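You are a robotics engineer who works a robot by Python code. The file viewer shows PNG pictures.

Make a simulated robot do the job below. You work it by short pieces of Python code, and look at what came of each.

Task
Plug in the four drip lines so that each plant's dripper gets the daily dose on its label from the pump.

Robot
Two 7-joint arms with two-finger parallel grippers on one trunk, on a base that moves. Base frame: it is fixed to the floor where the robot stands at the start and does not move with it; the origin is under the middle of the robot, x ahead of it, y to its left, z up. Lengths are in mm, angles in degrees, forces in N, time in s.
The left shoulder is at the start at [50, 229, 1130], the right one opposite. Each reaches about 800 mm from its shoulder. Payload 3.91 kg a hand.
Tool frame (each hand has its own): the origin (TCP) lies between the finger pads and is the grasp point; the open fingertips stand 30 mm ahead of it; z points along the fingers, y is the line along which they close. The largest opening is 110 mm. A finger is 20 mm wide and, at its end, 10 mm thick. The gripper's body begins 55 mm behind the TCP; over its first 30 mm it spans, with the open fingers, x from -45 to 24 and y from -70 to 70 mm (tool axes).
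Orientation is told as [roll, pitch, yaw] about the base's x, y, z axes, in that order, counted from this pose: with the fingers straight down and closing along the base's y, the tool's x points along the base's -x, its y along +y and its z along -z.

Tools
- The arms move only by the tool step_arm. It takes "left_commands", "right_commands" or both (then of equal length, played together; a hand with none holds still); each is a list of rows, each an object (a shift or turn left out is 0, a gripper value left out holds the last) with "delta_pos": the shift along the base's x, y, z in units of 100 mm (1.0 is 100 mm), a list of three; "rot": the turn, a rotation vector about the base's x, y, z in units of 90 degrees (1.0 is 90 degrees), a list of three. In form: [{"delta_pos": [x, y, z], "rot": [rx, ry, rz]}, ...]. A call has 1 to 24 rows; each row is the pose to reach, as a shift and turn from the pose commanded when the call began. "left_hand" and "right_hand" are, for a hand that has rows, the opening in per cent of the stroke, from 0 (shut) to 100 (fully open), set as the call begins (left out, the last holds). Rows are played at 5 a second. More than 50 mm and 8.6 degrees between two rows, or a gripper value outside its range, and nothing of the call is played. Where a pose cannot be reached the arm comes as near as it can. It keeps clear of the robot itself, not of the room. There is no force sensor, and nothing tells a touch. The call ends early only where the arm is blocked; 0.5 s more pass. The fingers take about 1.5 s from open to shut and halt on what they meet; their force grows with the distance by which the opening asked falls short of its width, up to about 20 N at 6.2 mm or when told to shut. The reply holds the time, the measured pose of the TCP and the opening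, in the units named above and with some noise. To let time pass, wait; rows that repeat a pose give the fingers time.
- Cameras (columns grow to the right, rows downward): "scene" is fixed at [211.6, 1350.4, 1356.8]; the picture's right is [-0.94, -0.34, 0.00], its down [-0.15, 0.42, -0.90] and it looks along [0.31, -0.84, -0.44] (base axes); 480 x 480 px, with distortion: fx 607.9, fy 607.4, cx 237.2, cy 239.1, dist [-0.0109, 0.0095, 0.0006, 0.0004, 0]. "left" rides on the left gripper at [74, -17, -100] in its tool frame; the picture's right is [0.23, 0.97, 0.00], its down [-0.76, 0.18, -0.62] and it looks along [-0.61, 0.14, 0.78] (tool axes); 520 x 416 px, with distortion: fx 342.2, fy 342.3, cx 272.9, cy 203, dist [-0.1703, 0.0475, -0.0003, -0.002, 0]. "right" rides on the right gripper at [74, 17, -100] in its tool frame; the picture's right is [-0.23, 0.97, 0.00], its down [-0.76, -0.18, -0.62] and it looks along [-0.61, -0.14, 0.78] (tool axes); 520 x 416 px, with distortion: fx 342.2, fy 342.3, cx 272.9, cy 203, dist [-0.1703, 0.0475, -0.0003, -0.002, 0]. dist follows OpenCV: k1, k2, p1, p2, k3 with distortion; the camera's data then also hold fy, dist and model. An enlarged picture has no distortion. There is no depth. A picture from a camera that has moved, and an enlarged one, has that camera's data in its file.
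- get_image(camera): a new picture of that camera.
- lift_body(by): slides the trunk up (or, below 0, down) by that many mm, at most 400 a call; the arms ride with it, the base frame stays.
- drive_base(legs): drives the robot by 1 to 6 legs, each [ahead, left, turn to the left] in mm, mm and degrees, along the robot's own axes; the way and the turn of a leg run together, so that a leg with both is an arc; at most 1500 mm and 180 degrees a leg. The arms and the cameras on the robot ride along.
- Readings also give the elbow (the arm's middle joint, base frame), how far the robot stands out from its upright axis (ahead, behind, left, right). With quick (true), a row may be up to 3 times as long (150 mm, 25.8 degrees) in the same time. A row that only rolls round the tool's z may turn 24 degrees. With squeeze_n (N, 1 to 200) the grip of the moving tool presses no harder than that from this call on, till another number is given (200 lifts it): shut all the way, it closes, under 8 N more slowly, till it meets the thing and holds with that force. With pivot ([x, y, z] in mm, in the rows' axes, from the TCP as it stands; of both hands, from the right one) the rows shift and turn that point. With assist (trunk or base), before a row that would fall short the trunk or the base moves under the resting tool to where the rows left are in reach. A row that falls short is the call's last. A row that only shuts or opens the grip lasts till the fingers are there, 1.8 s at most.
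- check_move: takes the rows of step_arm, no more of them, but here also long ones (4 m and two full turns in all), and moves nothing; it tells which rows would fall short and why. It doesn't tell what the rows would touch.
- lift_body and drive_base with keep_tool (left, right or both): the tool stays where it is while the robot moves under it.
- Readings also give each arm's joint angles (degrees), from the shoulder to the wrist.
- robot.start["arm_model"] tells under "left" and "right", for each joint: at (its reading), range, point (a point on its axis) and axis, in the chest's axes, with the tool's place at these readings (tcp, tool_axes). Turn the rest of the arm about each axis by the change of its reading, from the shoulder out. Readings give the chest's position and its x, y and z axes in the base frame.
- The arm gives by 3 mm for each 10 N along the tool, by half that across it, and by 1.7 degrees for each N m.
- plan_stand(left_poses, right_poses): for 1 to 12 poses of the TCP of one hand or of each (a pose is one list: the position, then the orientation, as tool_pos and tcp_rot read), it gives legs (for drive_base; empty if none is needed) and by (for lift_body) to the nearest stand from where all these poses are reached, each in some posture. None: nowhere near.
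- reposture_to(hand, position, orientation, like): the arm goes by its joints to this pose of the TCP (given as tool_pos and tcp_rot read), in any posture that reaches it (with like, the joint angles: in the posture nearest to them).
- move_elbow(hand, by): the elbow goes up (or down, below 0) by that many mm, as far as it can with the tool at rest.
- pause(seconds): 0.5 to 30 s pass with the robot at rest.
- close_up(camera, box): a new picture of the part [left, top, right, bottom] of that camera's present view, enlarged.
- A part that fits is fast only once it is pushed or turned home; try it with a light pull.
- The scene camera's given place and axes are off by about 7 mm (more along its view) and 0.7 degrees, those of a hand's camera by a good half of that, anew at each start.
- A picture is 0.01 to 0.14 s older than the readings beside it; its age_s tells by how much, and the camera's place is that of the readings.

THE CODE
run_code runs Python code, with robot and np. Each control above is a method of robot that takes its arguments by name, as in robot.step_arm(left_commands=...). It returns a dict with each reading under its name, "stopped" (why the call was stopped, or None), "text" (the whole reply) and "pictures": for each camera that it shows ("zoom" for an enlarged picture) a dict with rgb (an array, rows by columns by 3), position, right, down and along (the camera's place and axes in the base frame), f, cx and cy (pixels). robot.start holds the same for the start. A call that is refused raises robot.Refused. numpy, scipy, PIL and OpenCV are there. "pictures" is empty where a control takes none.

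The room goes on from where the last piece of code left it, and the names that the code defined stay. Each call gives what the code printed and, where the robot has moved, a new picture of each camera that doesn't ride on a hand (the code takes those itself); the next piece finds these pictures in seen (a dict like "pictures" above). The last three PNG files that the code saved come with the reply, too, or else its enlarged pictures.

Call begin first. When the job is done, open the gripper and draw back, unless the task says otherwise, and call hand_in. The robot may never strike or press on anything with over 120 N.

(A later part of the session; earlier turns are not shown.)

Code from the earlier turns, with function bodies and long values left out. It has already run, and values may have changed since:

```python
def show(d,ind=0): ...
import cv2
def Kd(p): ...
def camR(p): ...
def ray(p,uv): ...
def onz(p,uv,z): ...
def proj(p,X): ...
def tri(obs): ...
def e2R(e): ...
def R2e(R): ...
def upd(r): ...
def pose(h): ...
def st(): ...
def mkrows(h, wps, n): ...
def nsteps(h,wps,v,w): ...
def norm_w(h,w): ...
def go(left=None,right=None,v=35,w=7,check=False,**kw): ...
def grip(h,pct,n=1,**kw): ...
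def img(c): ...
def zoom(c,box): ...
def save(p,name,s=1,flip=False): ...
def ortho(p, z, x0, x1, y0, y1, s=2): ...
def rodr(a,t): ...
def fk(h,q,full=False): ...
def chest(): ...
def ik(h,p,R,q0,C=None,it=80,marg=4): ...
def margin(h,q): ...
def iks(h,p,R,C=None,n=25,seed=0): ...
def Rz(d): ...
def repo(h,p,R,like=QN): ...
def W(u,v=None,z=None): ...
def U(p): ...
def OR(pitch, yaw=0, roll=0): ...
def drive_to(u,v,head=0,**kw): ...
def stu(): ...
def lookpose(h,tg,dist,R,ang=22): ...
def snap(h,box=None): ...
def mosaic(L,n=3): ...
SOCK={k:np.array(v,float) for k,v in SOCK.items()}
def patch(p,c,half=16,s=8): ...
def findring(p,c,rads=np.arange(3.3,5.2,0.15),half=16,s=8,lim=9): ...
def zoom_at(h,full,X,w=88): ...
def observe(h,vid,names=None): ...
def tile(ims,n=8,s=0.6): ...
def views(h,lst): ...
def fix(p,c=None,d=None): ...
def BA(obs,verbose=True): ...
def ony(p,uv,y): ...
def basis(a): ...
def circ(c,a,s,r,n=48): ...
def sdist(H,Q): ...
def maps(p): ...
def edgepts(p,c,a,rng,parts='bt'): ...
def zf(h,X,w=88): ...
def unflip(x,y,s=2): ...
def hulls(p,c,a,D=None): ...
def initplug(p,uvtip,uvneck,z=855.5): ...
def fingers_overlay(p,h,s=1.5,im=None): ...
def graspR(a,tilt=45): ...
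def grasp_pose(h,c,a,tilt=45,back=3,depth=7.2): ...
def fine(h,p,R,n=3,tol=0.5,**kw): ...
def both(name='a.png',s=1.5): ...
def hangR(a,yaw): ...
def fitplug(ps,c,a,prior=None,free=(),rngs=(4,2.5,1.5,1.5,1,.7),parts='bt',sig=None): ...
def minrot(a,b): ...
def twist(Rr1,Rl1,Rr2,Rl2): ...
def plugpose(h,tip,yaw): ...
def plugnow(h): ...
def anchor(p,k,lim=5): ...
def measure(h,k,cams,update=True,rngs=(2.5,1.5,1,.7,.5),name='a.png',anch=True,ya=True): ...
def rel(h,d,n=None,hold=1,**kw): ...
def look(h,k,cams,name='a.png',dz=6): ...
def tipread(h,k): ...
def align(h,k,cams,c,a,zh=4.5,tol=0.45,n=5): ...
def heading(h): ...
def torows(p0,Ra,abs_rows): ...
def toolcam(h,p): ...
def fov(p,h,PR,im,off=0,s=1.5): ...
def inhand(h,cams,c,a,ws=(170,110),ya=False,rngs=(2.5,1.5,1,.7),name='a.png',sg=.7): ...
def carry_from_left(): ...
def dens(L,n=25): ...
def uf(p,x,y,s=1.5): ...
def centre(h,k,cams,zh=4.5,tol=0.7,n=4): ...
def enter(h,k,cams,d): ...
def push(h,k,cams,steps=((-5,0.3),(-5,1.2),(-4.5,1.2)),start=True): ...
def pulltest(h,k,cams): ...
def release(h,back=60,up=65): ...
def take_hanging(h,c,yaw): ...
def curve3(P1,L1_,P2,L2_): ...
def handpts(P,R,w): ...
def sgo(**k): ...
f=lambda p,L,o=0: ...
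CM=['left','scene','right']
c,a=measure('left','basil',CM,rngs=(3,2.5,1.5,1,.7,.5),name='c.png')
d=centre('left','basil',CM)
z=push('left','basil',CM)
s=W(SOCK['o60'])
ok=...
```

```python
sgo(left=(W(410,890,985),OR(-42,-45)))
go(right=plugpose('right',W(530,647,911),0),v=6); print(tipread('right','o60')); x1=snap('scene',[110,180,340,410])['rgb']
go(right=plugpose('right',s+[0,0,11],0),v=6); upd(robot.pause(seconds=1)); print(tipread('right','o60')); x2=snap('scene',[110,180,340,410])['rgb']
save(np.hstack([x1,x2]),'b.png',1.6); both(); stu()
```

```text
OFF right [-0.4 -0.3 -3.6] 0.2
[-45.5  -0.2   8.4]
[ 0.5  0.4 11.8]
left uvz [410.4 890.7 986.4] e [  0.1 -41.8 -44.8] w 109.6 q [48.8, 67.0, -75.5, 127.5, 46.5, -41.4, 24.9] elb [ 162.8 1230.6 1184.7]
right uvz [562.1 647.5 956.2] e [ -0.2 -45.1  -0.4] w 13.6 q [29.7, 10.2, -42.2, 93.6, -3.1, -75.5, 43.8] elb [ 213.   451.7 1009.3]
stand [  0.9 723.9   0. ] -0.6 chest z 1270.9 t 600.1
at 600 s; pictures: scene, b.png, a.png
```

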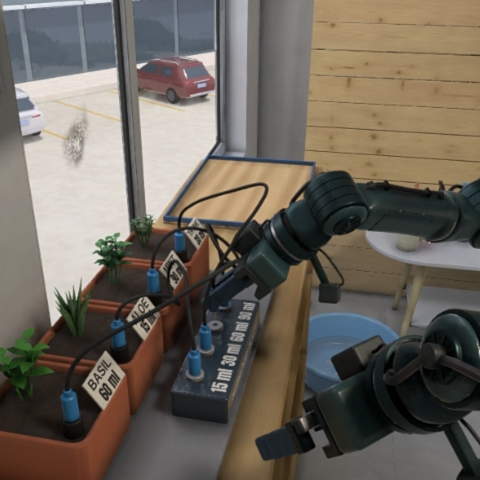

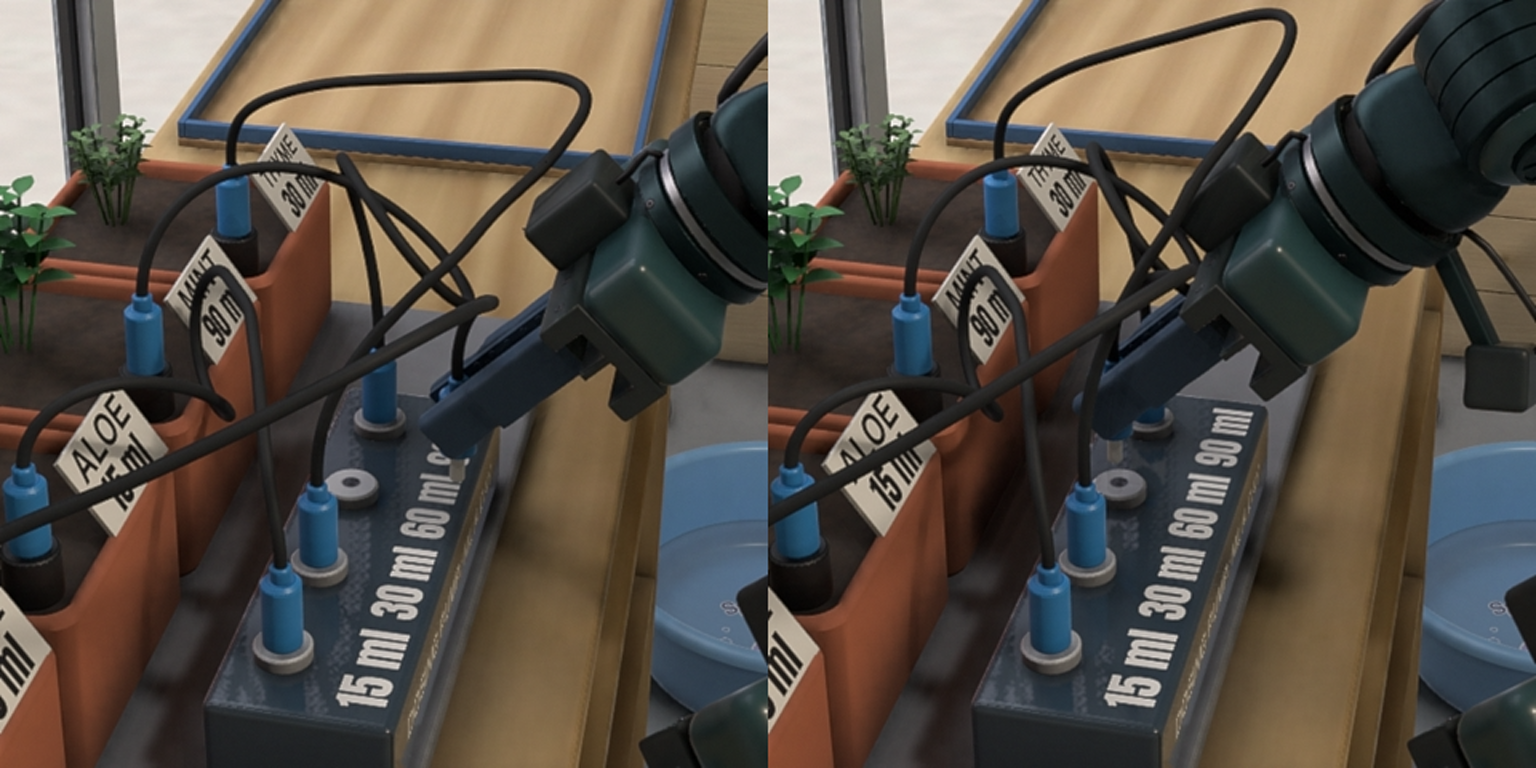

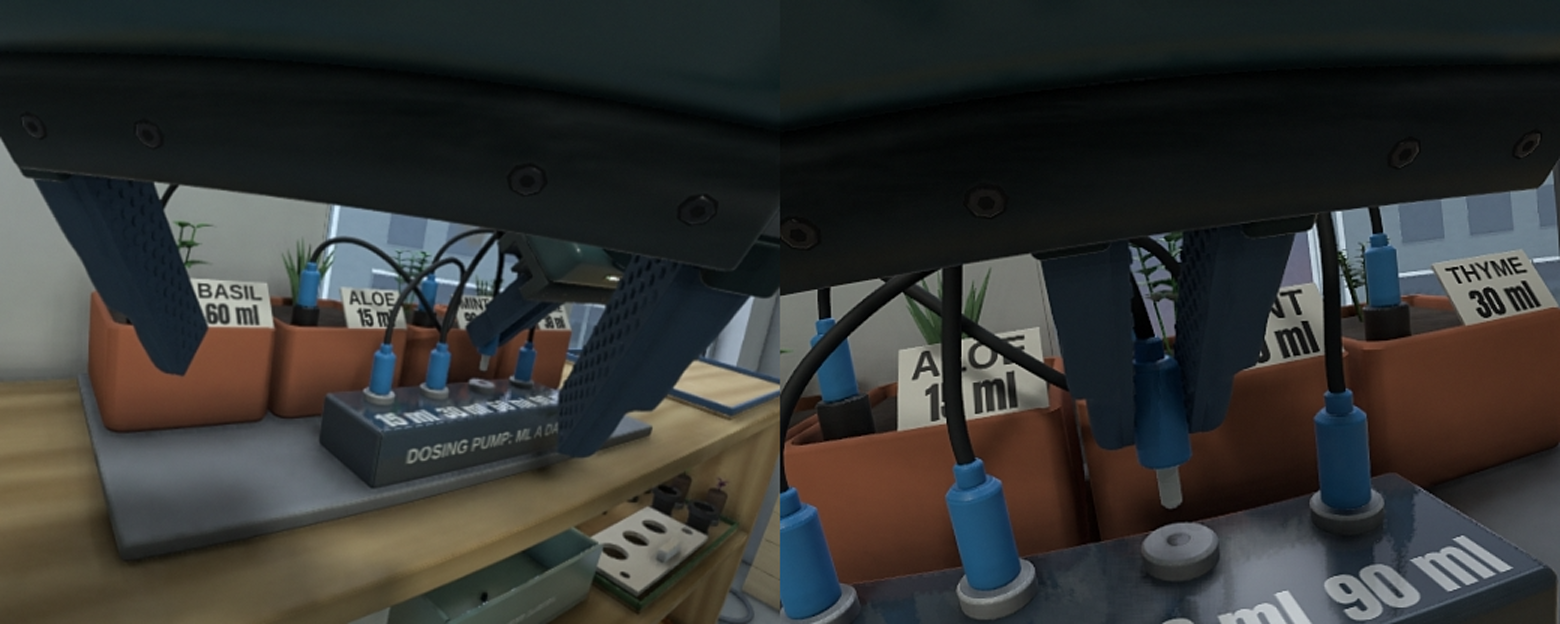

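```python
CM=['right','scene','left']
stu()
c,a=measure('right','o60',CM,rngs=(3,2.5,1.5,1,.7,.5),name='c.png')
print(c,a,np.degrees(np.arccos(-a[2])))
```

```text
left uvz [410.4 890.7 986.4] e [  0.1 -41.8 -44.8] w 109.6 q [48.8, 67.0, -75.5, 127.5, 46.5, -41.4, 24.9] elb [ 162.8 1230.6 1184.7]
right uvz [562.1 647.5 956.2] e [ -0.2 -45.1  -0.4] w 13.6 q [29.7, 10.2, -42.2, 93.6, -3.1, -75.5, 43.8] elb [ 213.   451.7 1009.3]
stand [  0.9 723.9   0. ] -0.6 chest z 1270.9 t 600.1
   right ring 0.66 [0.4 1.1 0.5]
   scene ring 0.86 [-0.  0.  0.]
   left ring 0.91 [-0.8 -0.5 -0.5]
right o60 tip-socket uvz [1.5, 0.14, 10.05] tilt deg [ 0.6 -0.2] in tool [ 4.3 -0.3 24.3] 44.5 (0.048, 165, [[-0.0, -0.0, -0.09, -0.01], [0.0, -0.01, -0.11, 0.04], [0.01, -0.0, -0.04, -0.03]])
[468.  729.3 936. ] [ 0. -0. -1.] 0.6445116830209515
at 600 s; pictures: c.png
```

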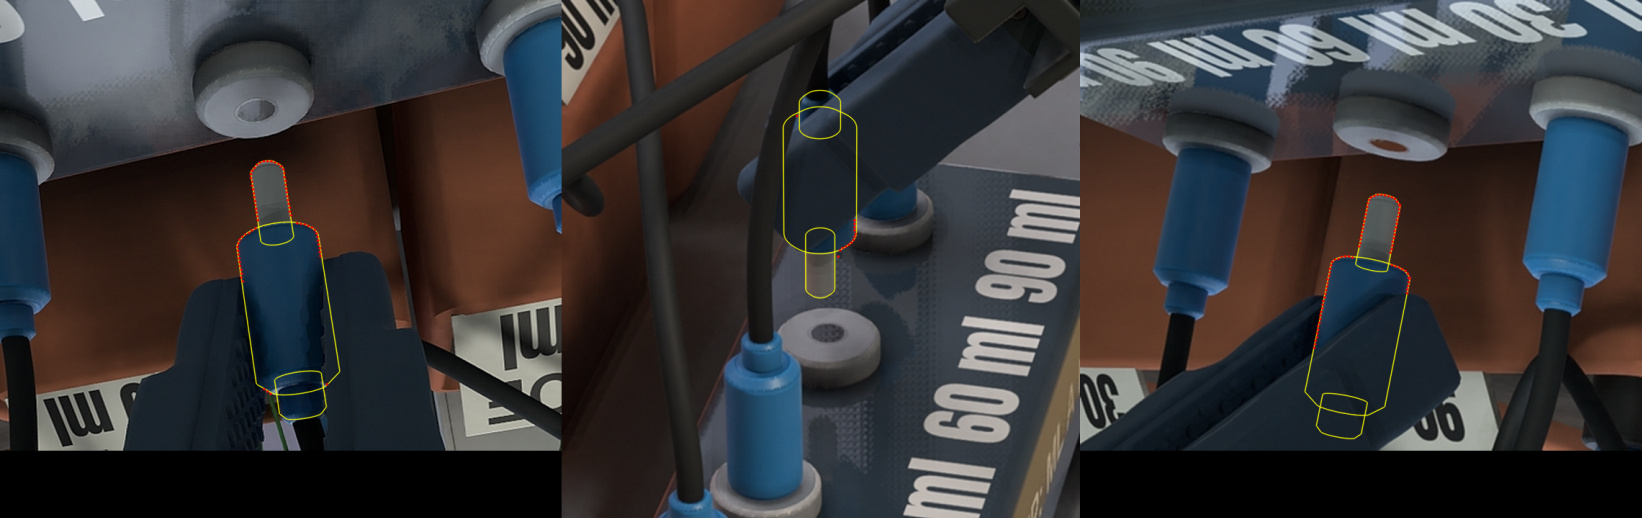

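```python
d=centre('right','o60',CM)
print(d)
if d is not None: print(enter('right','o60',CM,d))
```

```text
right ring 0.64 [0.4 1.1 0.5]
   scene ring 0.86 [-0.  0.  0.]
   left ring 0.93 [-0.7 -0.4 -0.5]
right o60 tip-socket uvz [1.51, 0.13, 10.02] tilt deg [ 0.6 -0.2] in tool [ 4.3 -0.3 24.3] 44.5 (0.043, 160, [[-0.0, 0.0, -0.08, -0.02], [0.0, -0.01, -0.11, 0.04], [0.01, -0.01, -0.04, -0.02]])
   right ring 0.64 [ 0.3 -0.1  0.6]
   scene ring 0.85 [-0.1  0.  -0.1]
   left ring 0.89 [-0.6 -0.4 -0.5]
right o60 tip-socket uvz [0.21, 0.92, 4.46] tilt deg [ 0.5 -0.1] in tool [ 4.   0.6 24.7] 44.6 (0.04, 165, [[0.0, 0.0, -0.05, 0.0], [-0.01, -0.01, 0.06, 0.25], [-0.01, -0.01, -0.03, -0.01]])
   right ring 0.69 [0.4 0.1 0.8]
   scene ring 0.81 [ 0.   0.  -0.1]
   left ring 0.9 [-0.7 -0.5 -0.4]
right o60 tip-socket uvz [-0.68, -0.61, 4.44] tilt deg [ 0.6 -0.1] in tool [ 3.   0.1 23.5] 44.5 (0.038, 164, [[-0.0, 0.0, -0.05, 0.01], [0.0, -0.0, -0.13, -0.07], [0.0, -0.0, -0.02, -0.02]])
   right ring 0.65 [0.4 0.5 0.5]
   scene ring 0.81 [ 0.   0.  -0.1]
   left ring 0.89 [-0.7 -0.4 -0.5]
right o60 tip-socket uvz [0.29, -0.24, 4.54] tilt deg [ 0.5 -0.1] in tool [ 3.8  0.3 24.9] 44.6 (0.03, 162, [[-0.0, -0.0, -0.07, 0.03], [-0.0, -0.0, -0.1, 0.0], [0.0, 0.01, -0.05, -0.01]])
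[-0.3  0.2 -4.5]
[-0.8  1.3 -4.9]
right o60 tip-socket uvz [0.48, 0.39, -4.25] tilt deg [ 0.5 -0.1] in tool [ 2.5 -0.5 25.4] 44.6 (0.048, 132, [[0.13, 0.01, -0.02, 0.02], [-0.12, -0.13, 0.03, -0.06], [-0.29, -0.18, -0.03, -0.02]])
-4.252055974500081
at 606 s; pictures: scene, a.png, b.png
```

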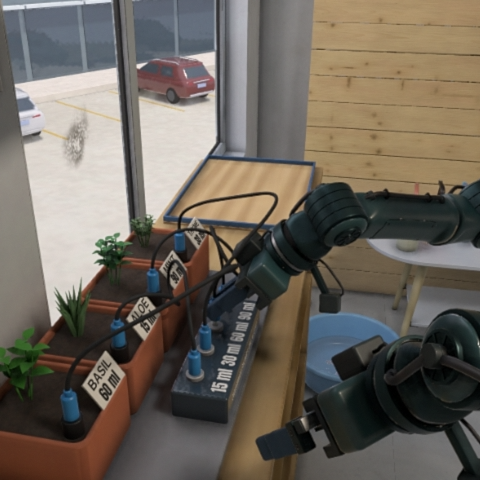

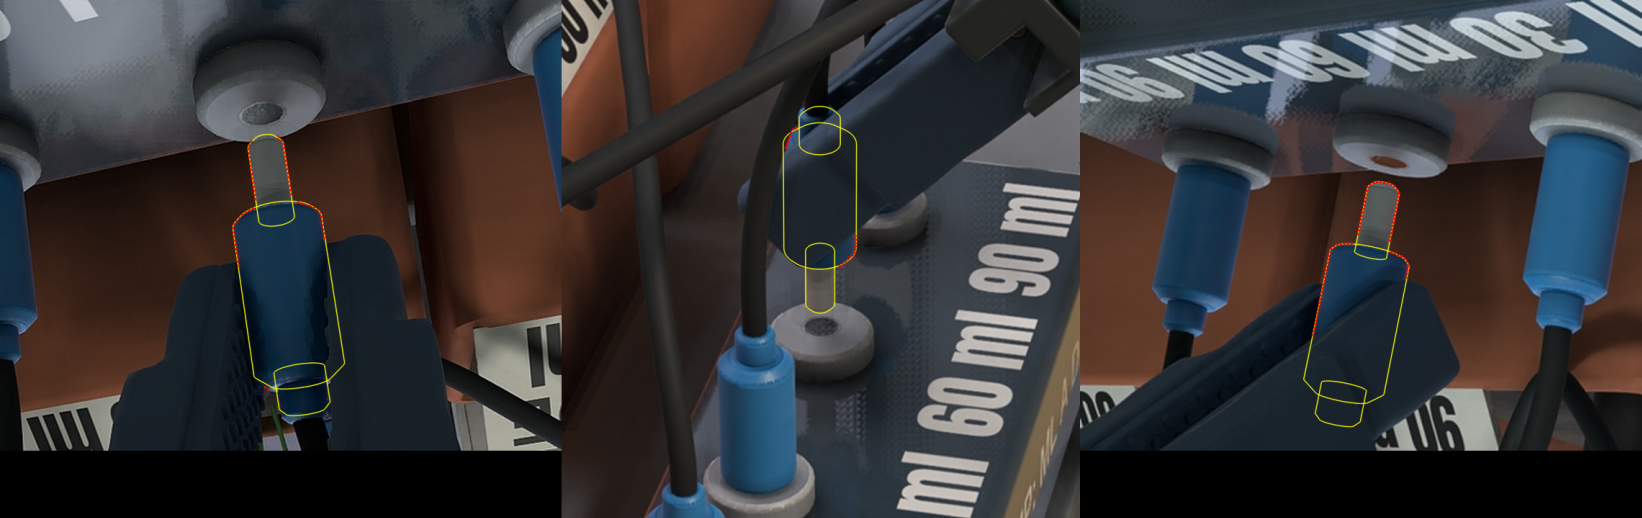

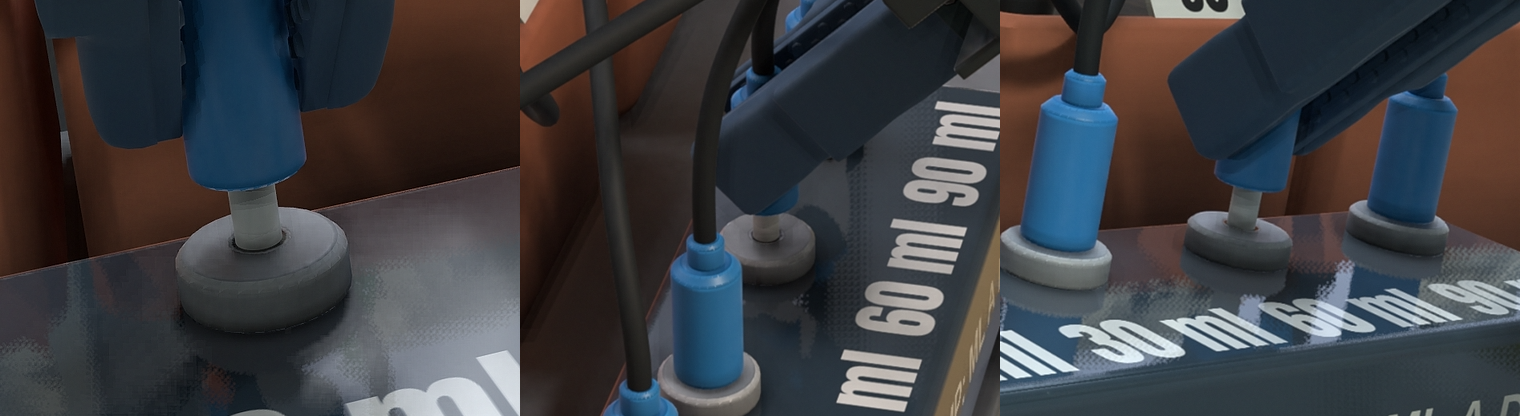

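```python
z=push('right','o60',CM); print(z)
if z<-13: print('holds',pulltest('right','o60',CM))
```

```text
{'cmd': -11.0, 'f': 0.8} [-0.2  0.6 -7.5] [ -0.  -45.1  -0.4] 13.6
{'cmd': -16.0, 'f': 2.0} [ 0.9 -0.3 -9.8] [  0.4 -45.2  -0.8] 13.6
{'cmd': -20.5, 'f': 3.2} [  0.2  -0.3 -14.7] [  0.4 -44.9  -0.8] 13.6
right o60 tip-socket uvz [1.02, -0.55, -14.79] tilt deg [-0.1  0.2] in tool [ 3.1  0.1 25.7] 45.0 (0.058, 103, [[-0.03, -0.3, 0.06, 0.0], [-0.59, -0.09, -0.04, 0.0], [-0.82, 0.11, -0.04, 0.0]])
-14.788439519724193
pull [ -0.1  -0.3 -14.7] [  0.7   0.1 -13.7]
right o60 tip-socket uvz [-0.29, -0.29, -12.66] tilt deg [-0.5  0.1] in tool [ 3.6 -0.  23.6] 45.1 (0.038, 110, [[-0.19, 0.24, 0.04, 0.0], [0.35, -0.56, -0.02, 0.0], [0.36, -0.52, -0.0, 0.0]])
holds False
at 612 s; pictures: scene, b.png
```

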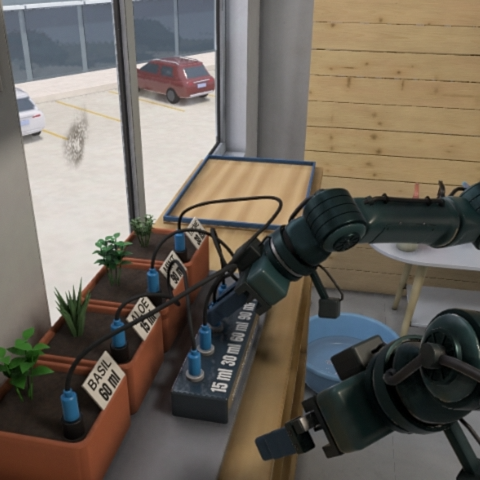

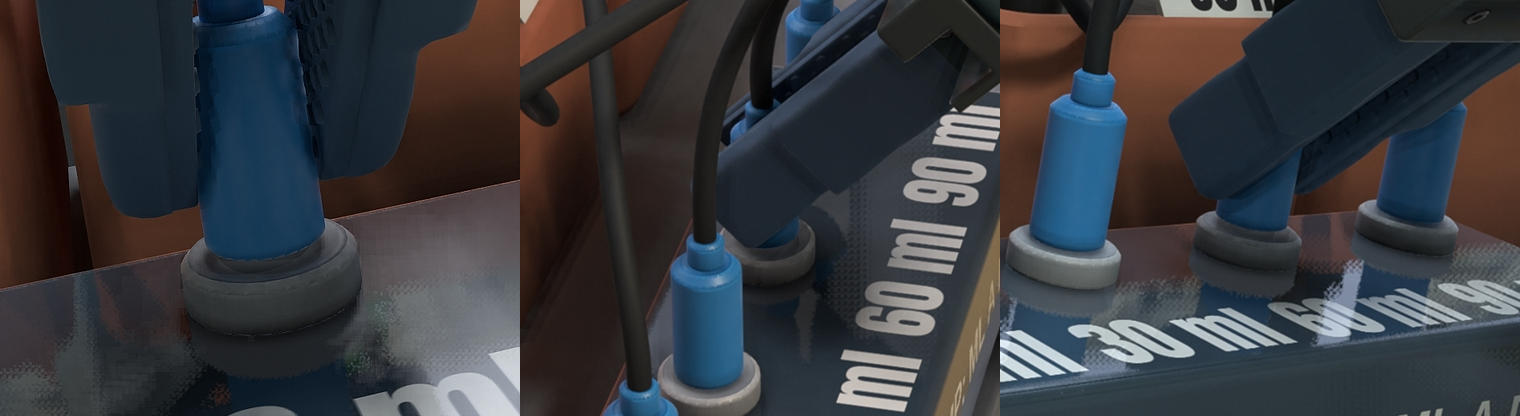

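```python
print(tipread('right','o60'))
fw=heading('right')
rel('right',fw*0.6+[0,0,-2.5],n=3,hold=2); print(tipread('right','o60'))
c,a=measure('right','o60',CM,update=False,anch=False,name=None); look('right','o60',CM,'a.png')
rel('right',-fw*0.6+[0,0,2.3],n=3,hold=2); print(tipread('right','o60'))
c,a=measure('right','o60',CM,update=False,anch=False,name=None); look('right','o60',CM,'b.png')
```

```text
[  0.6   0.1 -13.5]
[  0.7   0.2 -13.5]
right o60 tip-socket uvz [0.07, -0.32, -12.93] tilt deg [-0.3  0.3] in tool [ 3.7 -0.1 24.2] 45.3 (0.061, 115, [[-0.07, 0.47, 0.07, 0.0], [0.03, -0.21, -0.05, -0.08], [-0.2, -0.77, 0.02, 0.0]])
[  0.6   0.1 -13.4]
right o60 tip-socket uvz [-0.17, 0.46, -12.54] tilt deg [-0.2  0.3] in tool [ 3.6  0.7 23.8] 45.0 (0.039, 114, [[-0.62, 0.68, 0.04, 0.0], [0.15, -0.12, -0.04, -0.08], [0.12, -0.57, -0.02, 0.0]])
at 614 s; pictures: scene, a.png, b.png
```

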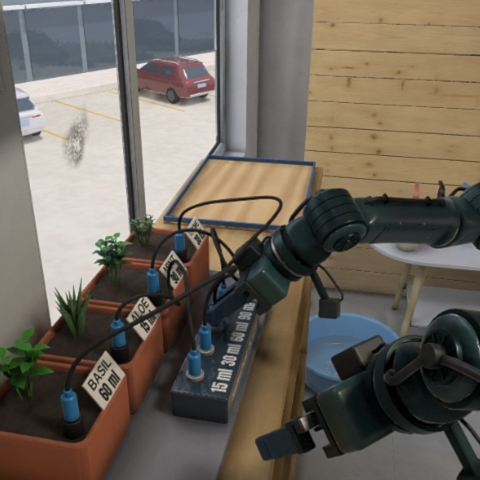

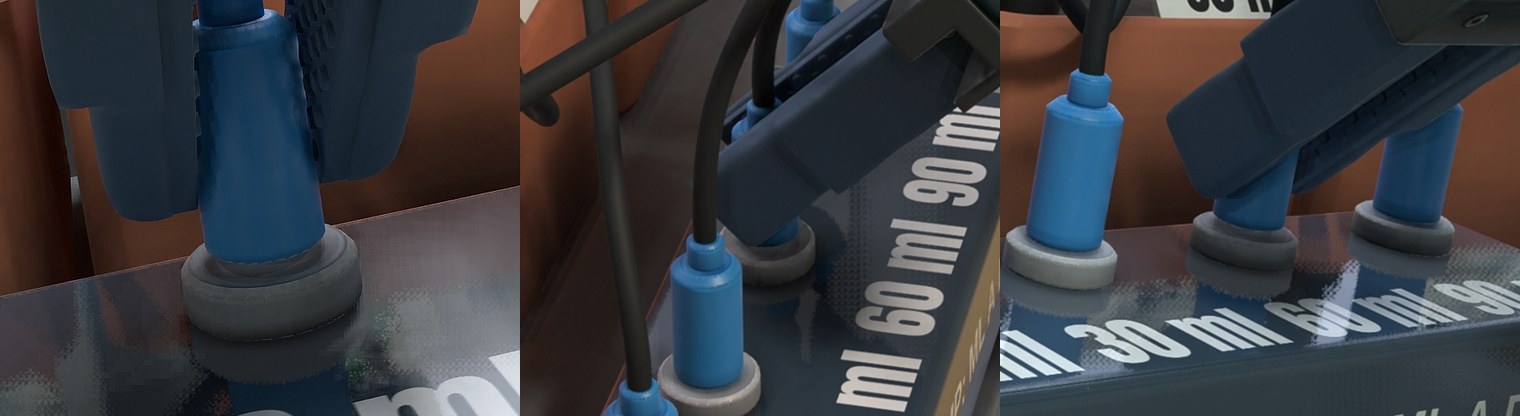

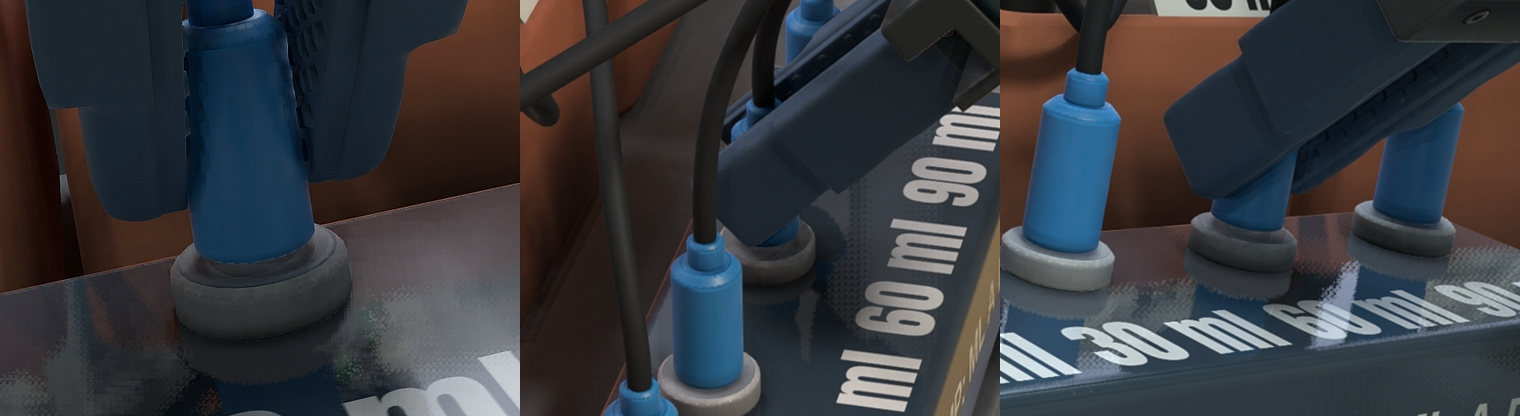

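```python
fw=heading('right')
for dz,df in ((-3.5,1.6),(-2.8,1.2)):
    r=rel('right',fw*df+[0,0,dz],n=3,hold=2); print(tipread('right','o60'),r['stopped'])
c,a=measure('right','o60',CM,update=False,anch=False,name=None); look('right','o60',CM,'a.png')
rel('right',-fw*2.8+[0,0,5.5],n=3,hold=2); print(tipread('right','o60'))
c,a=measure('right','o60',CM,update=False,anch=False,name=None); look('right','o60',CM,'b.png')
```

```text
[ -0.4  -0.4 -13.8] None
[ -0.4  -0.5 -14. ] None
right o60 tip-socket uvz [1.34, -0.72, -14.49] tilt deg [0.2 0.1] in tool [ 2.9  0.1 26.5] 44.6 (0.053, 100, [[0.07, -0.61, 0.06, 0.0], [-0.75, -0.4, -0.0, 0.0], [-0.88, 0.06, -0.01, 0.0]])
[ -0.4  -0.4 -14. ]
right o60 tip-socket uvz [1.08, -0.74, -14.65] tilt deg [0.  0.2] in tool [ 3.1  0.  26.5] 45.0 (0.054, 112, [[0.06, -0.18, 0.05, 0.0], [-0.47, -0.33, -0.03, 0.0], [-0.58, -0.06, -0.04, 0.0]])
at 617 s; pictures: scene, a.png, b.png
```

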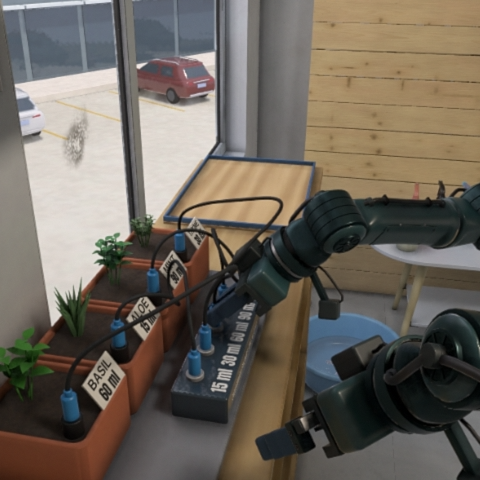

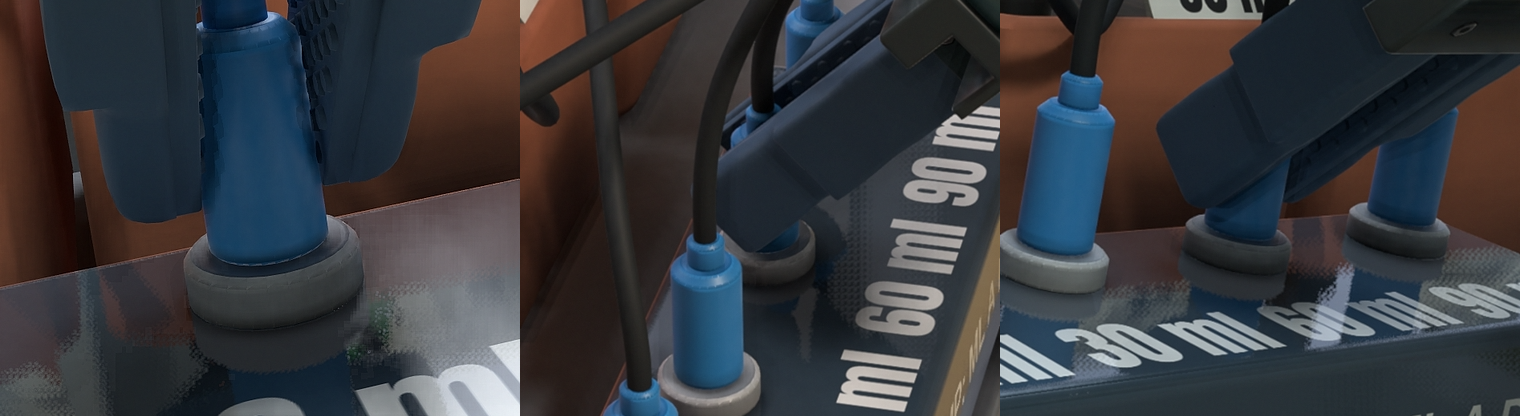

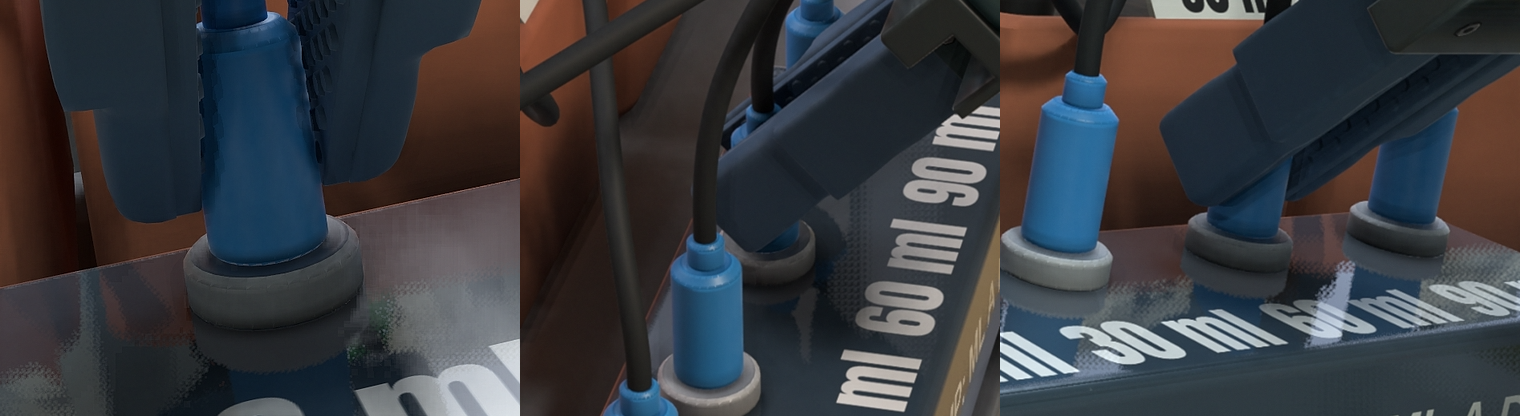

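```python
release('right',70,8); stu()
look('right','o60',CM,'a.png')
both()
```

```text
left uvz [410.2 889.7 985.3] e [  0.1 -41.8 -44.8] w 109.6 q [48.8, 67.0, -75.5, 127.5, 46.6, -41.5, 24.9] elb [ 162.8 1230.6 1184.7]
right uvz [490.2 646.2 937.8] e [  0.3 -44.8  -0.7] w 25.6 q [20.1, 14.6, -45.7, 106.6, -8.1, -79.1, 48.6] elb [167.2 431.  992.5]
stand [  0.9 723.9   0. ] -0.6 chest z 1272.2 t 620.3
at 620 s; pictures: scene, a.png
```

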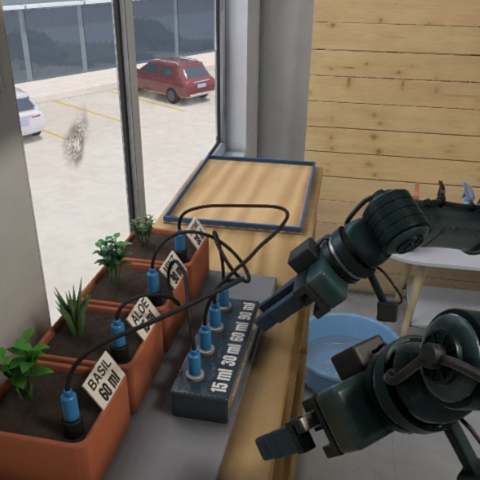

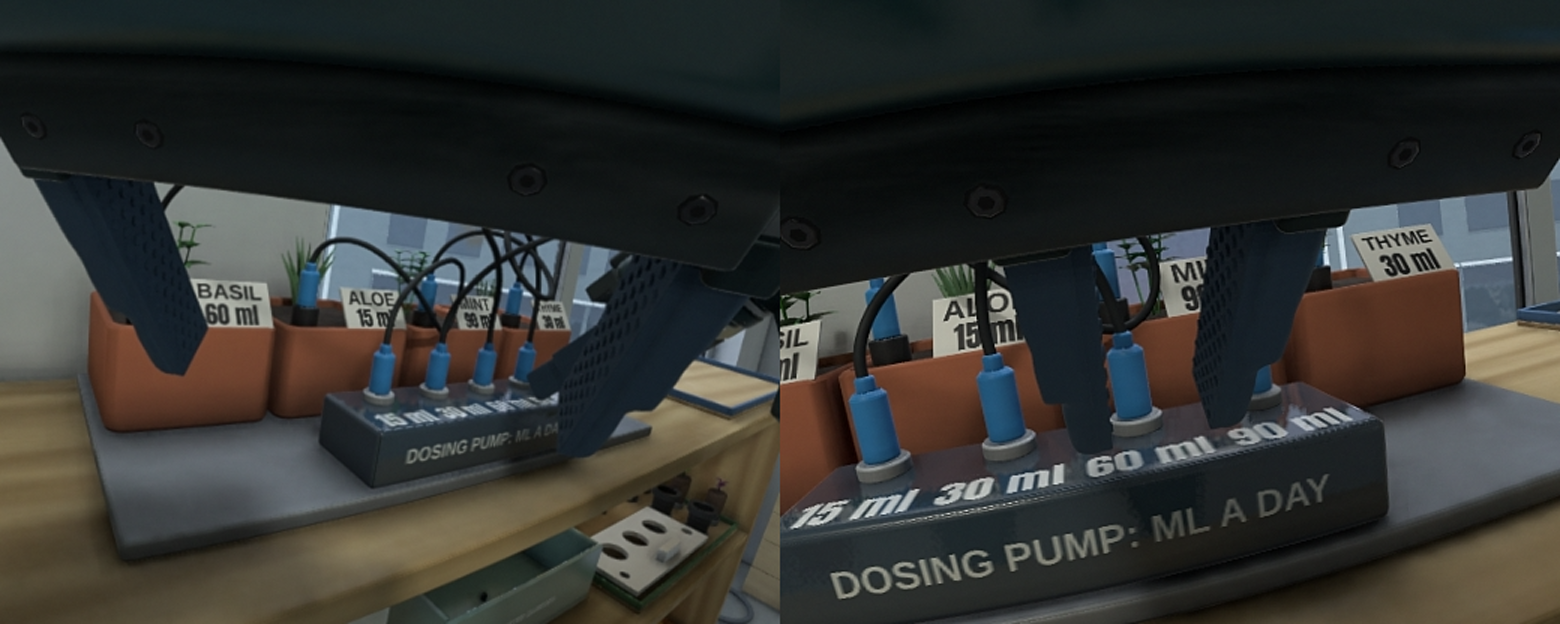

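```python
P,R=pose('right')
sgo(right=(W(425,646,945),R),v=20)
grip('right',100); upd(robot.pause(seconds=1.0)); stu()
both()
```

```text
left uvz [410.3 889.8 985.1] e [  0.1 -41.8 -44.8] w 109.6 q [48.8, 67.0, -75.5, 127.5, 46.5, -41.5, 24.9] elb [ 162.8 1230.6 1184.7]
right uvz [424.2 647.  946.6] e [  0.3 -44.8  -0.7] w 110.0 q [12.2, 17.0, -48.2, 119.1, -13.7, -85.1, 50.4] elb [124.6 416.  981.6]
stand [  0.9 723.9   0. ] -0.6 chest z 1272.2 t 623.9
at 624 s; pictures: scene, a.png
```

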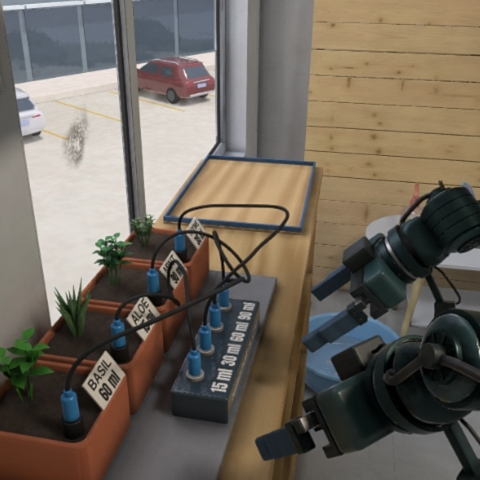

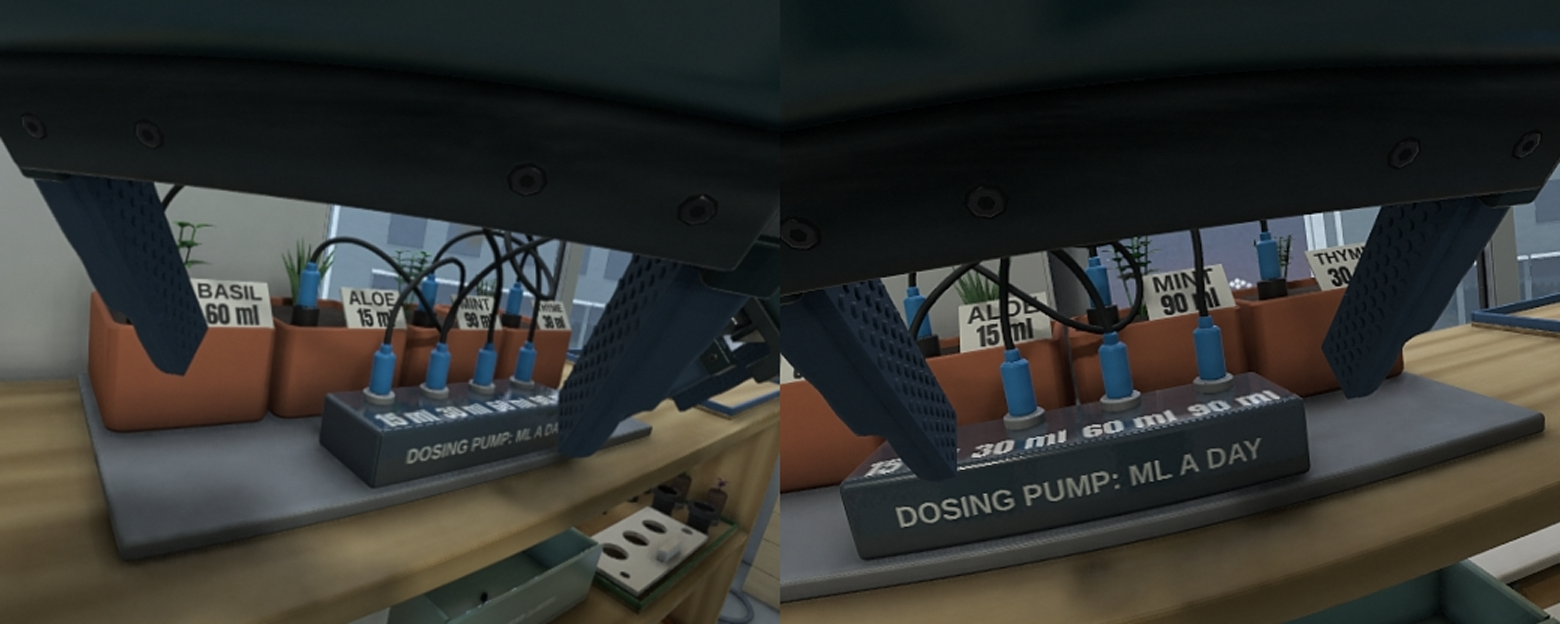

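```python
def cu(cam,k,dz=12,mm=75):
    s=W(SOCK[k]); full=fix(snap(cam)); dist=np.dot(s-full['position'],full['along']); Ww=full['rgb'].shape[1]
    p=zf(cam,s+[0,0,dz],max(Ww/6,full['f']/dist*mm)); im=p['rgb'][::-1,::-1] if p['down'][2]>0.1 else p['rgb']
    im=im[:416,52:468] if cam!='scene' else im[32:448,32:448]
    im=np.ascontiguousarray(im); cv2.putText(im,k+' '+cam,(5,22),0,0.7,(255,255,0),2); return im
row1=np.hstack([cu('left',k) for k in ('o15','o30','o60','o90')])
row2=np.hstack([cu('left','o15')]+[cu('right',k) for k in ('o30','o60','o90')])
save(np.vstack([row1,row2]),'a.png')
row3=np.hstack([cu('scene',k) for k in ('basil','aloe','mint','thyme')])
row4=np.hstack([cu('scene','o15'),cu('left','aloe'),cu('right','mint'),cu('right','thyme')])
save(np.vstack([row3,row4]),'b.png')
save(snap('scene',[20,170,320,470]),'c.png',s=2)
```

```text
at 624 s; pictures: a.png, b.png, c.png
```

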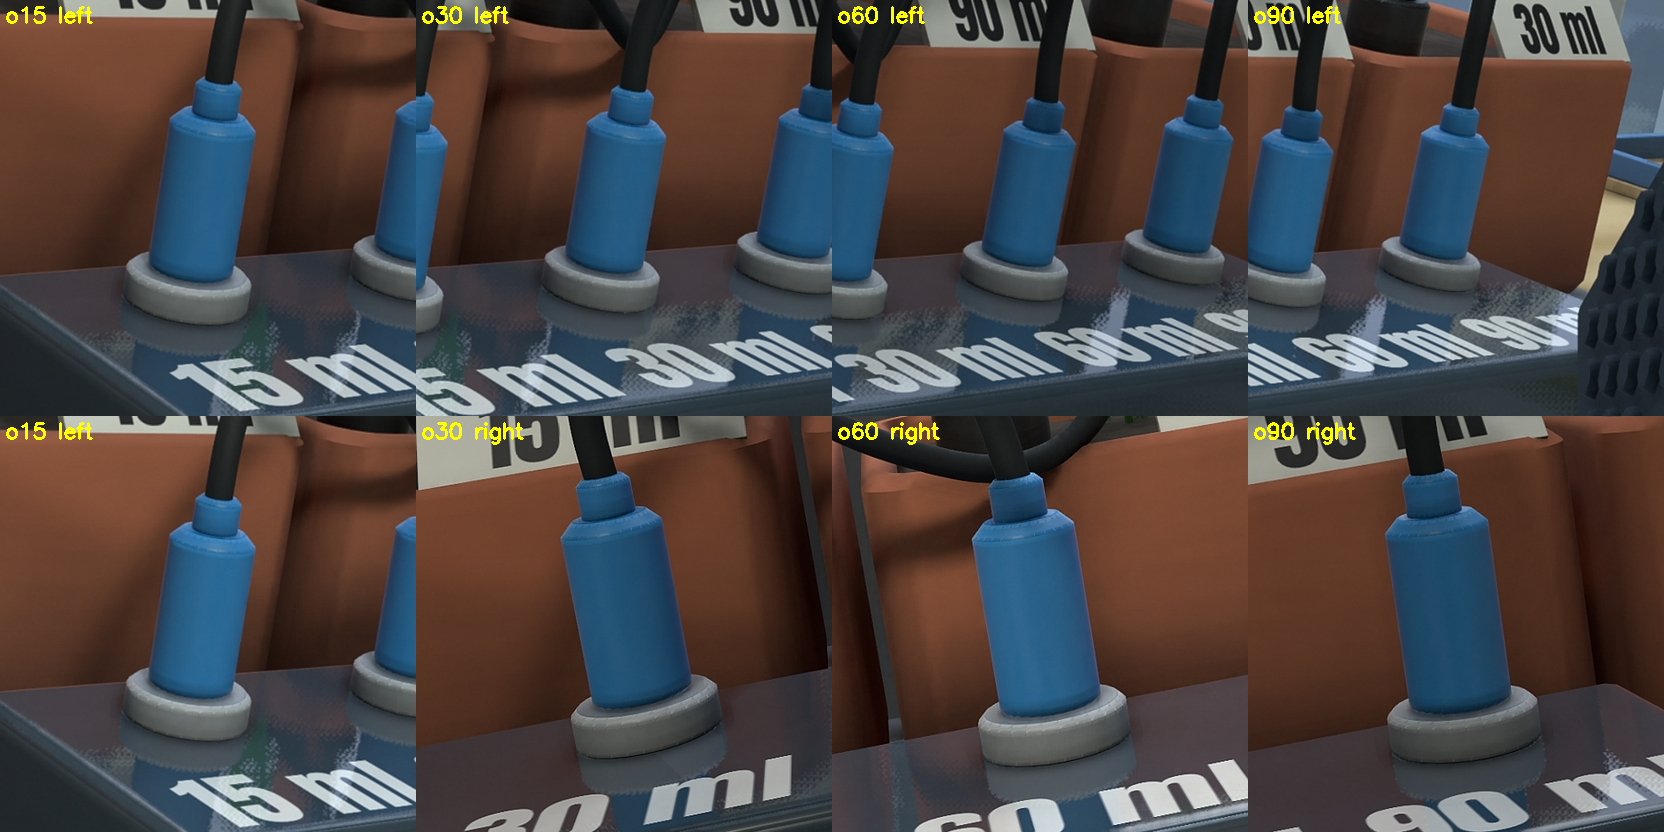

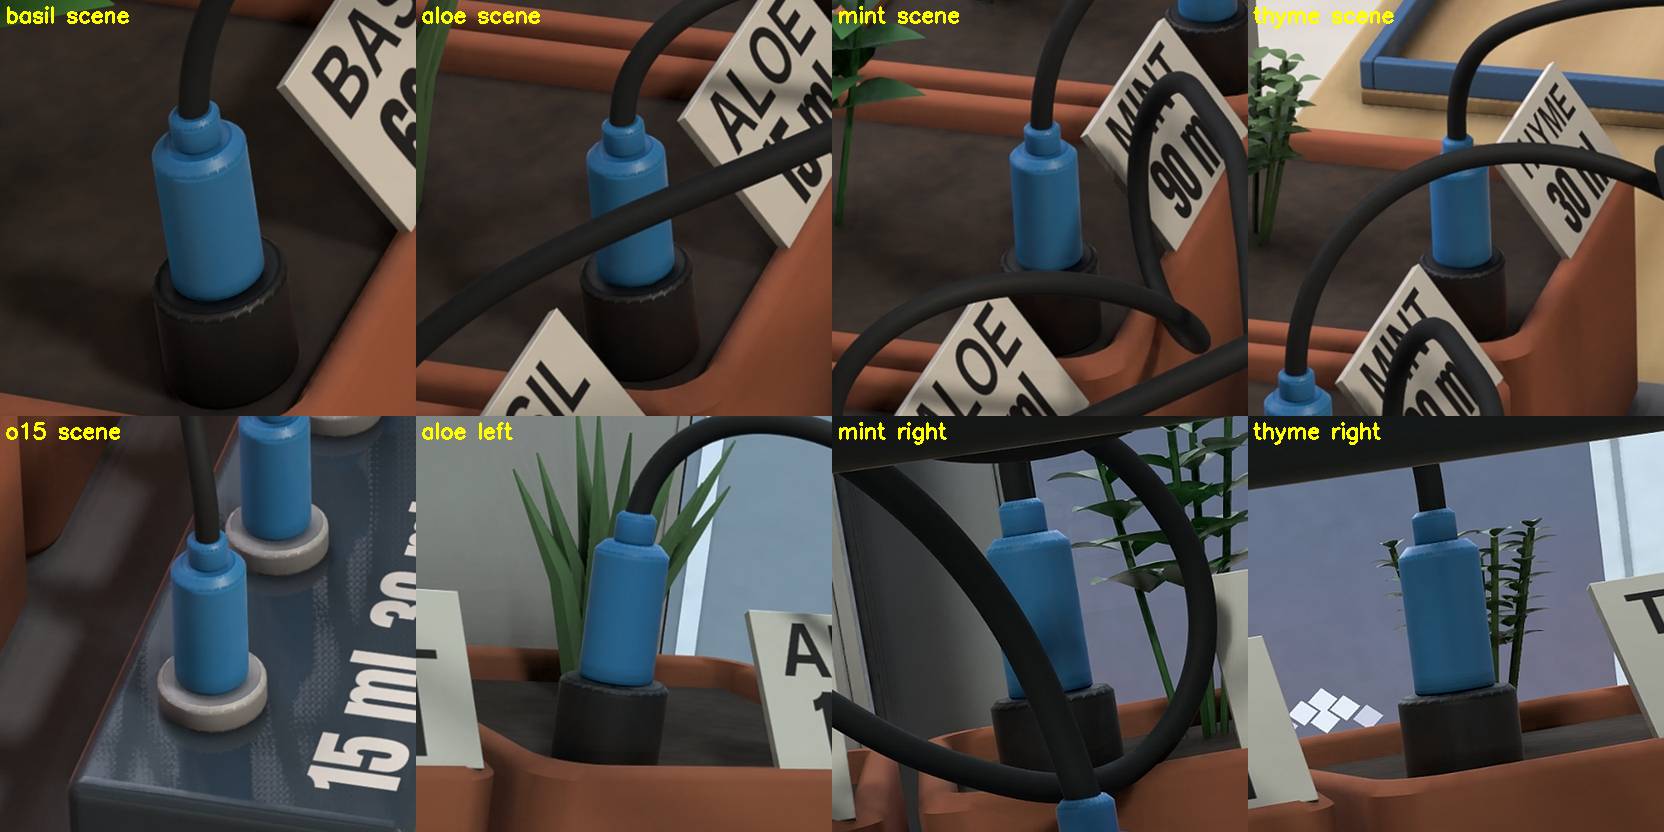

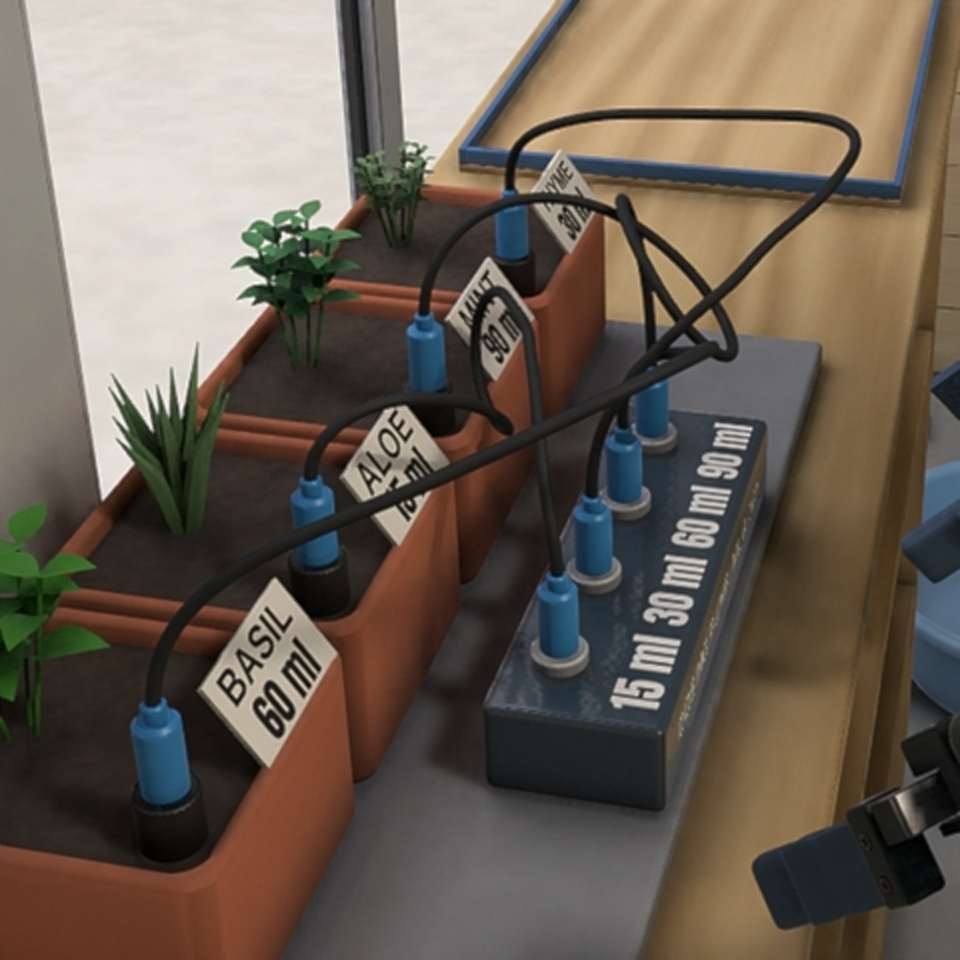

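```python
P,R=pose('right'); Pl,Rl=pose('left')
sgo(right=(W(395,620,965),R),left=(W(380,915,1010),Rl),v=25)
sgo(right=(W(385,600,1085),R),left=(W(370,925,1095),Rl),v=30)
upd(robot.pause(seconds=2)); stu()
both()
```

```text
OFF left [ 2.   2.8 -0.7] 0.0
OFF left [-2.2 -1.7  0.6] 0.0
left uvz [ 367.7  923.7 1095.2] e [  0.1 -41.8 -44.8] w 109.6 q [58.4, 83.7, -66.2, 142.0, 69.8, -47.6, 18.3] elb [ 100.8 1257.5 1249.7]
right uvz [ 384.2  600.1 1084. ] e [  0.5 -44.8  -0.6] w 110.0 q [21.3, 17.3, -39.9, 142.6, -2.8, -113.6, 41.9] elb [169.8 408.  995.5]
stand [  0.9 723.9   0. ] -0.6 chest z 1272.0 t 628.9
at 629 s; pictures: scene, a.png
```

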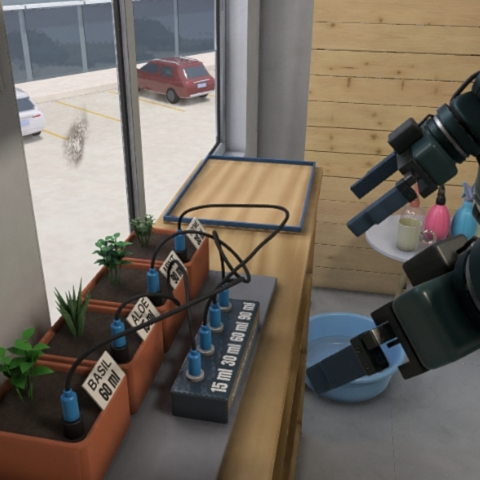

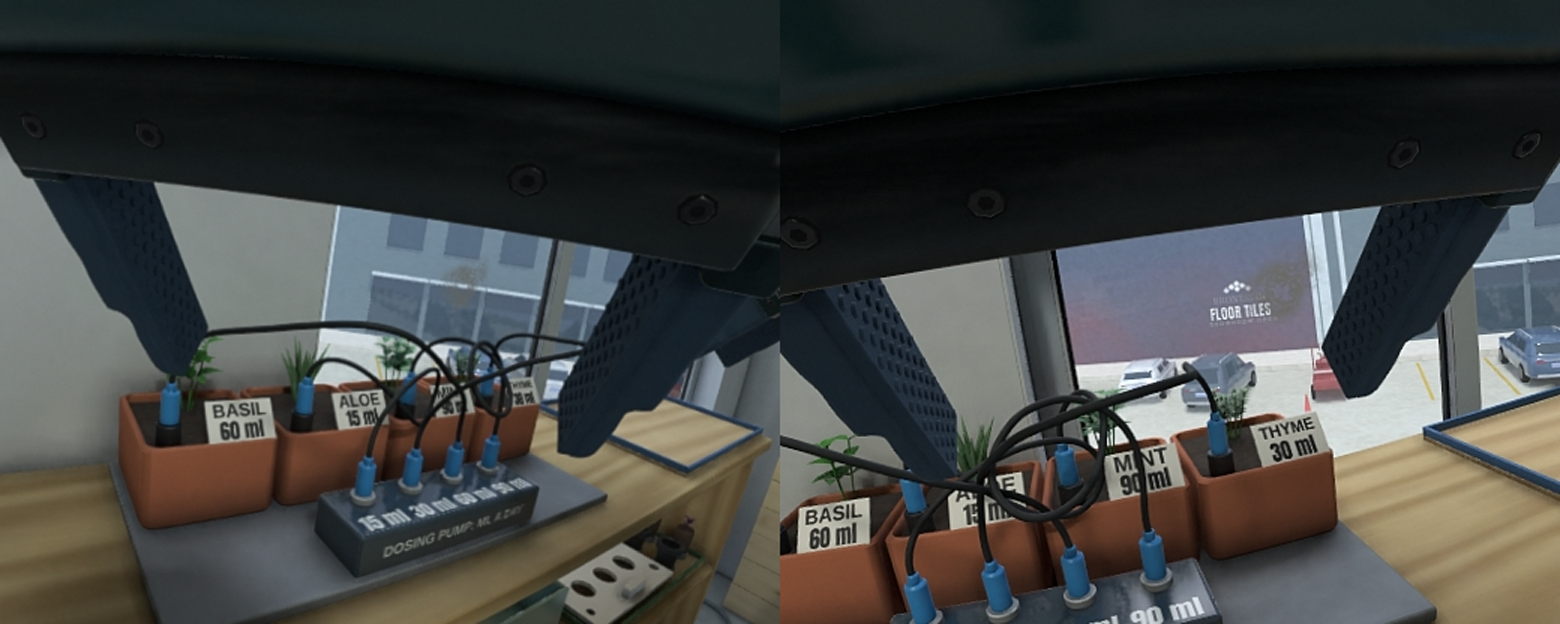

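```python
p=zf('right',W(600,690,975),270); save(p,'a.png',s=2,flip=p['down'][2]>0.1)
p=zf('left',W(600,715,975),300); save(p,'b.png',s=2,flip=p['down'][2]>0.1)
s0=robot.start['pictures']['scene']['rgb']; s1=snap('scene')['rgb']
save(np.hstack([s0,s1]),'c.png',s=1.6)
```

```text
at 629 s; pictures: a.png, b.png, c.png
```

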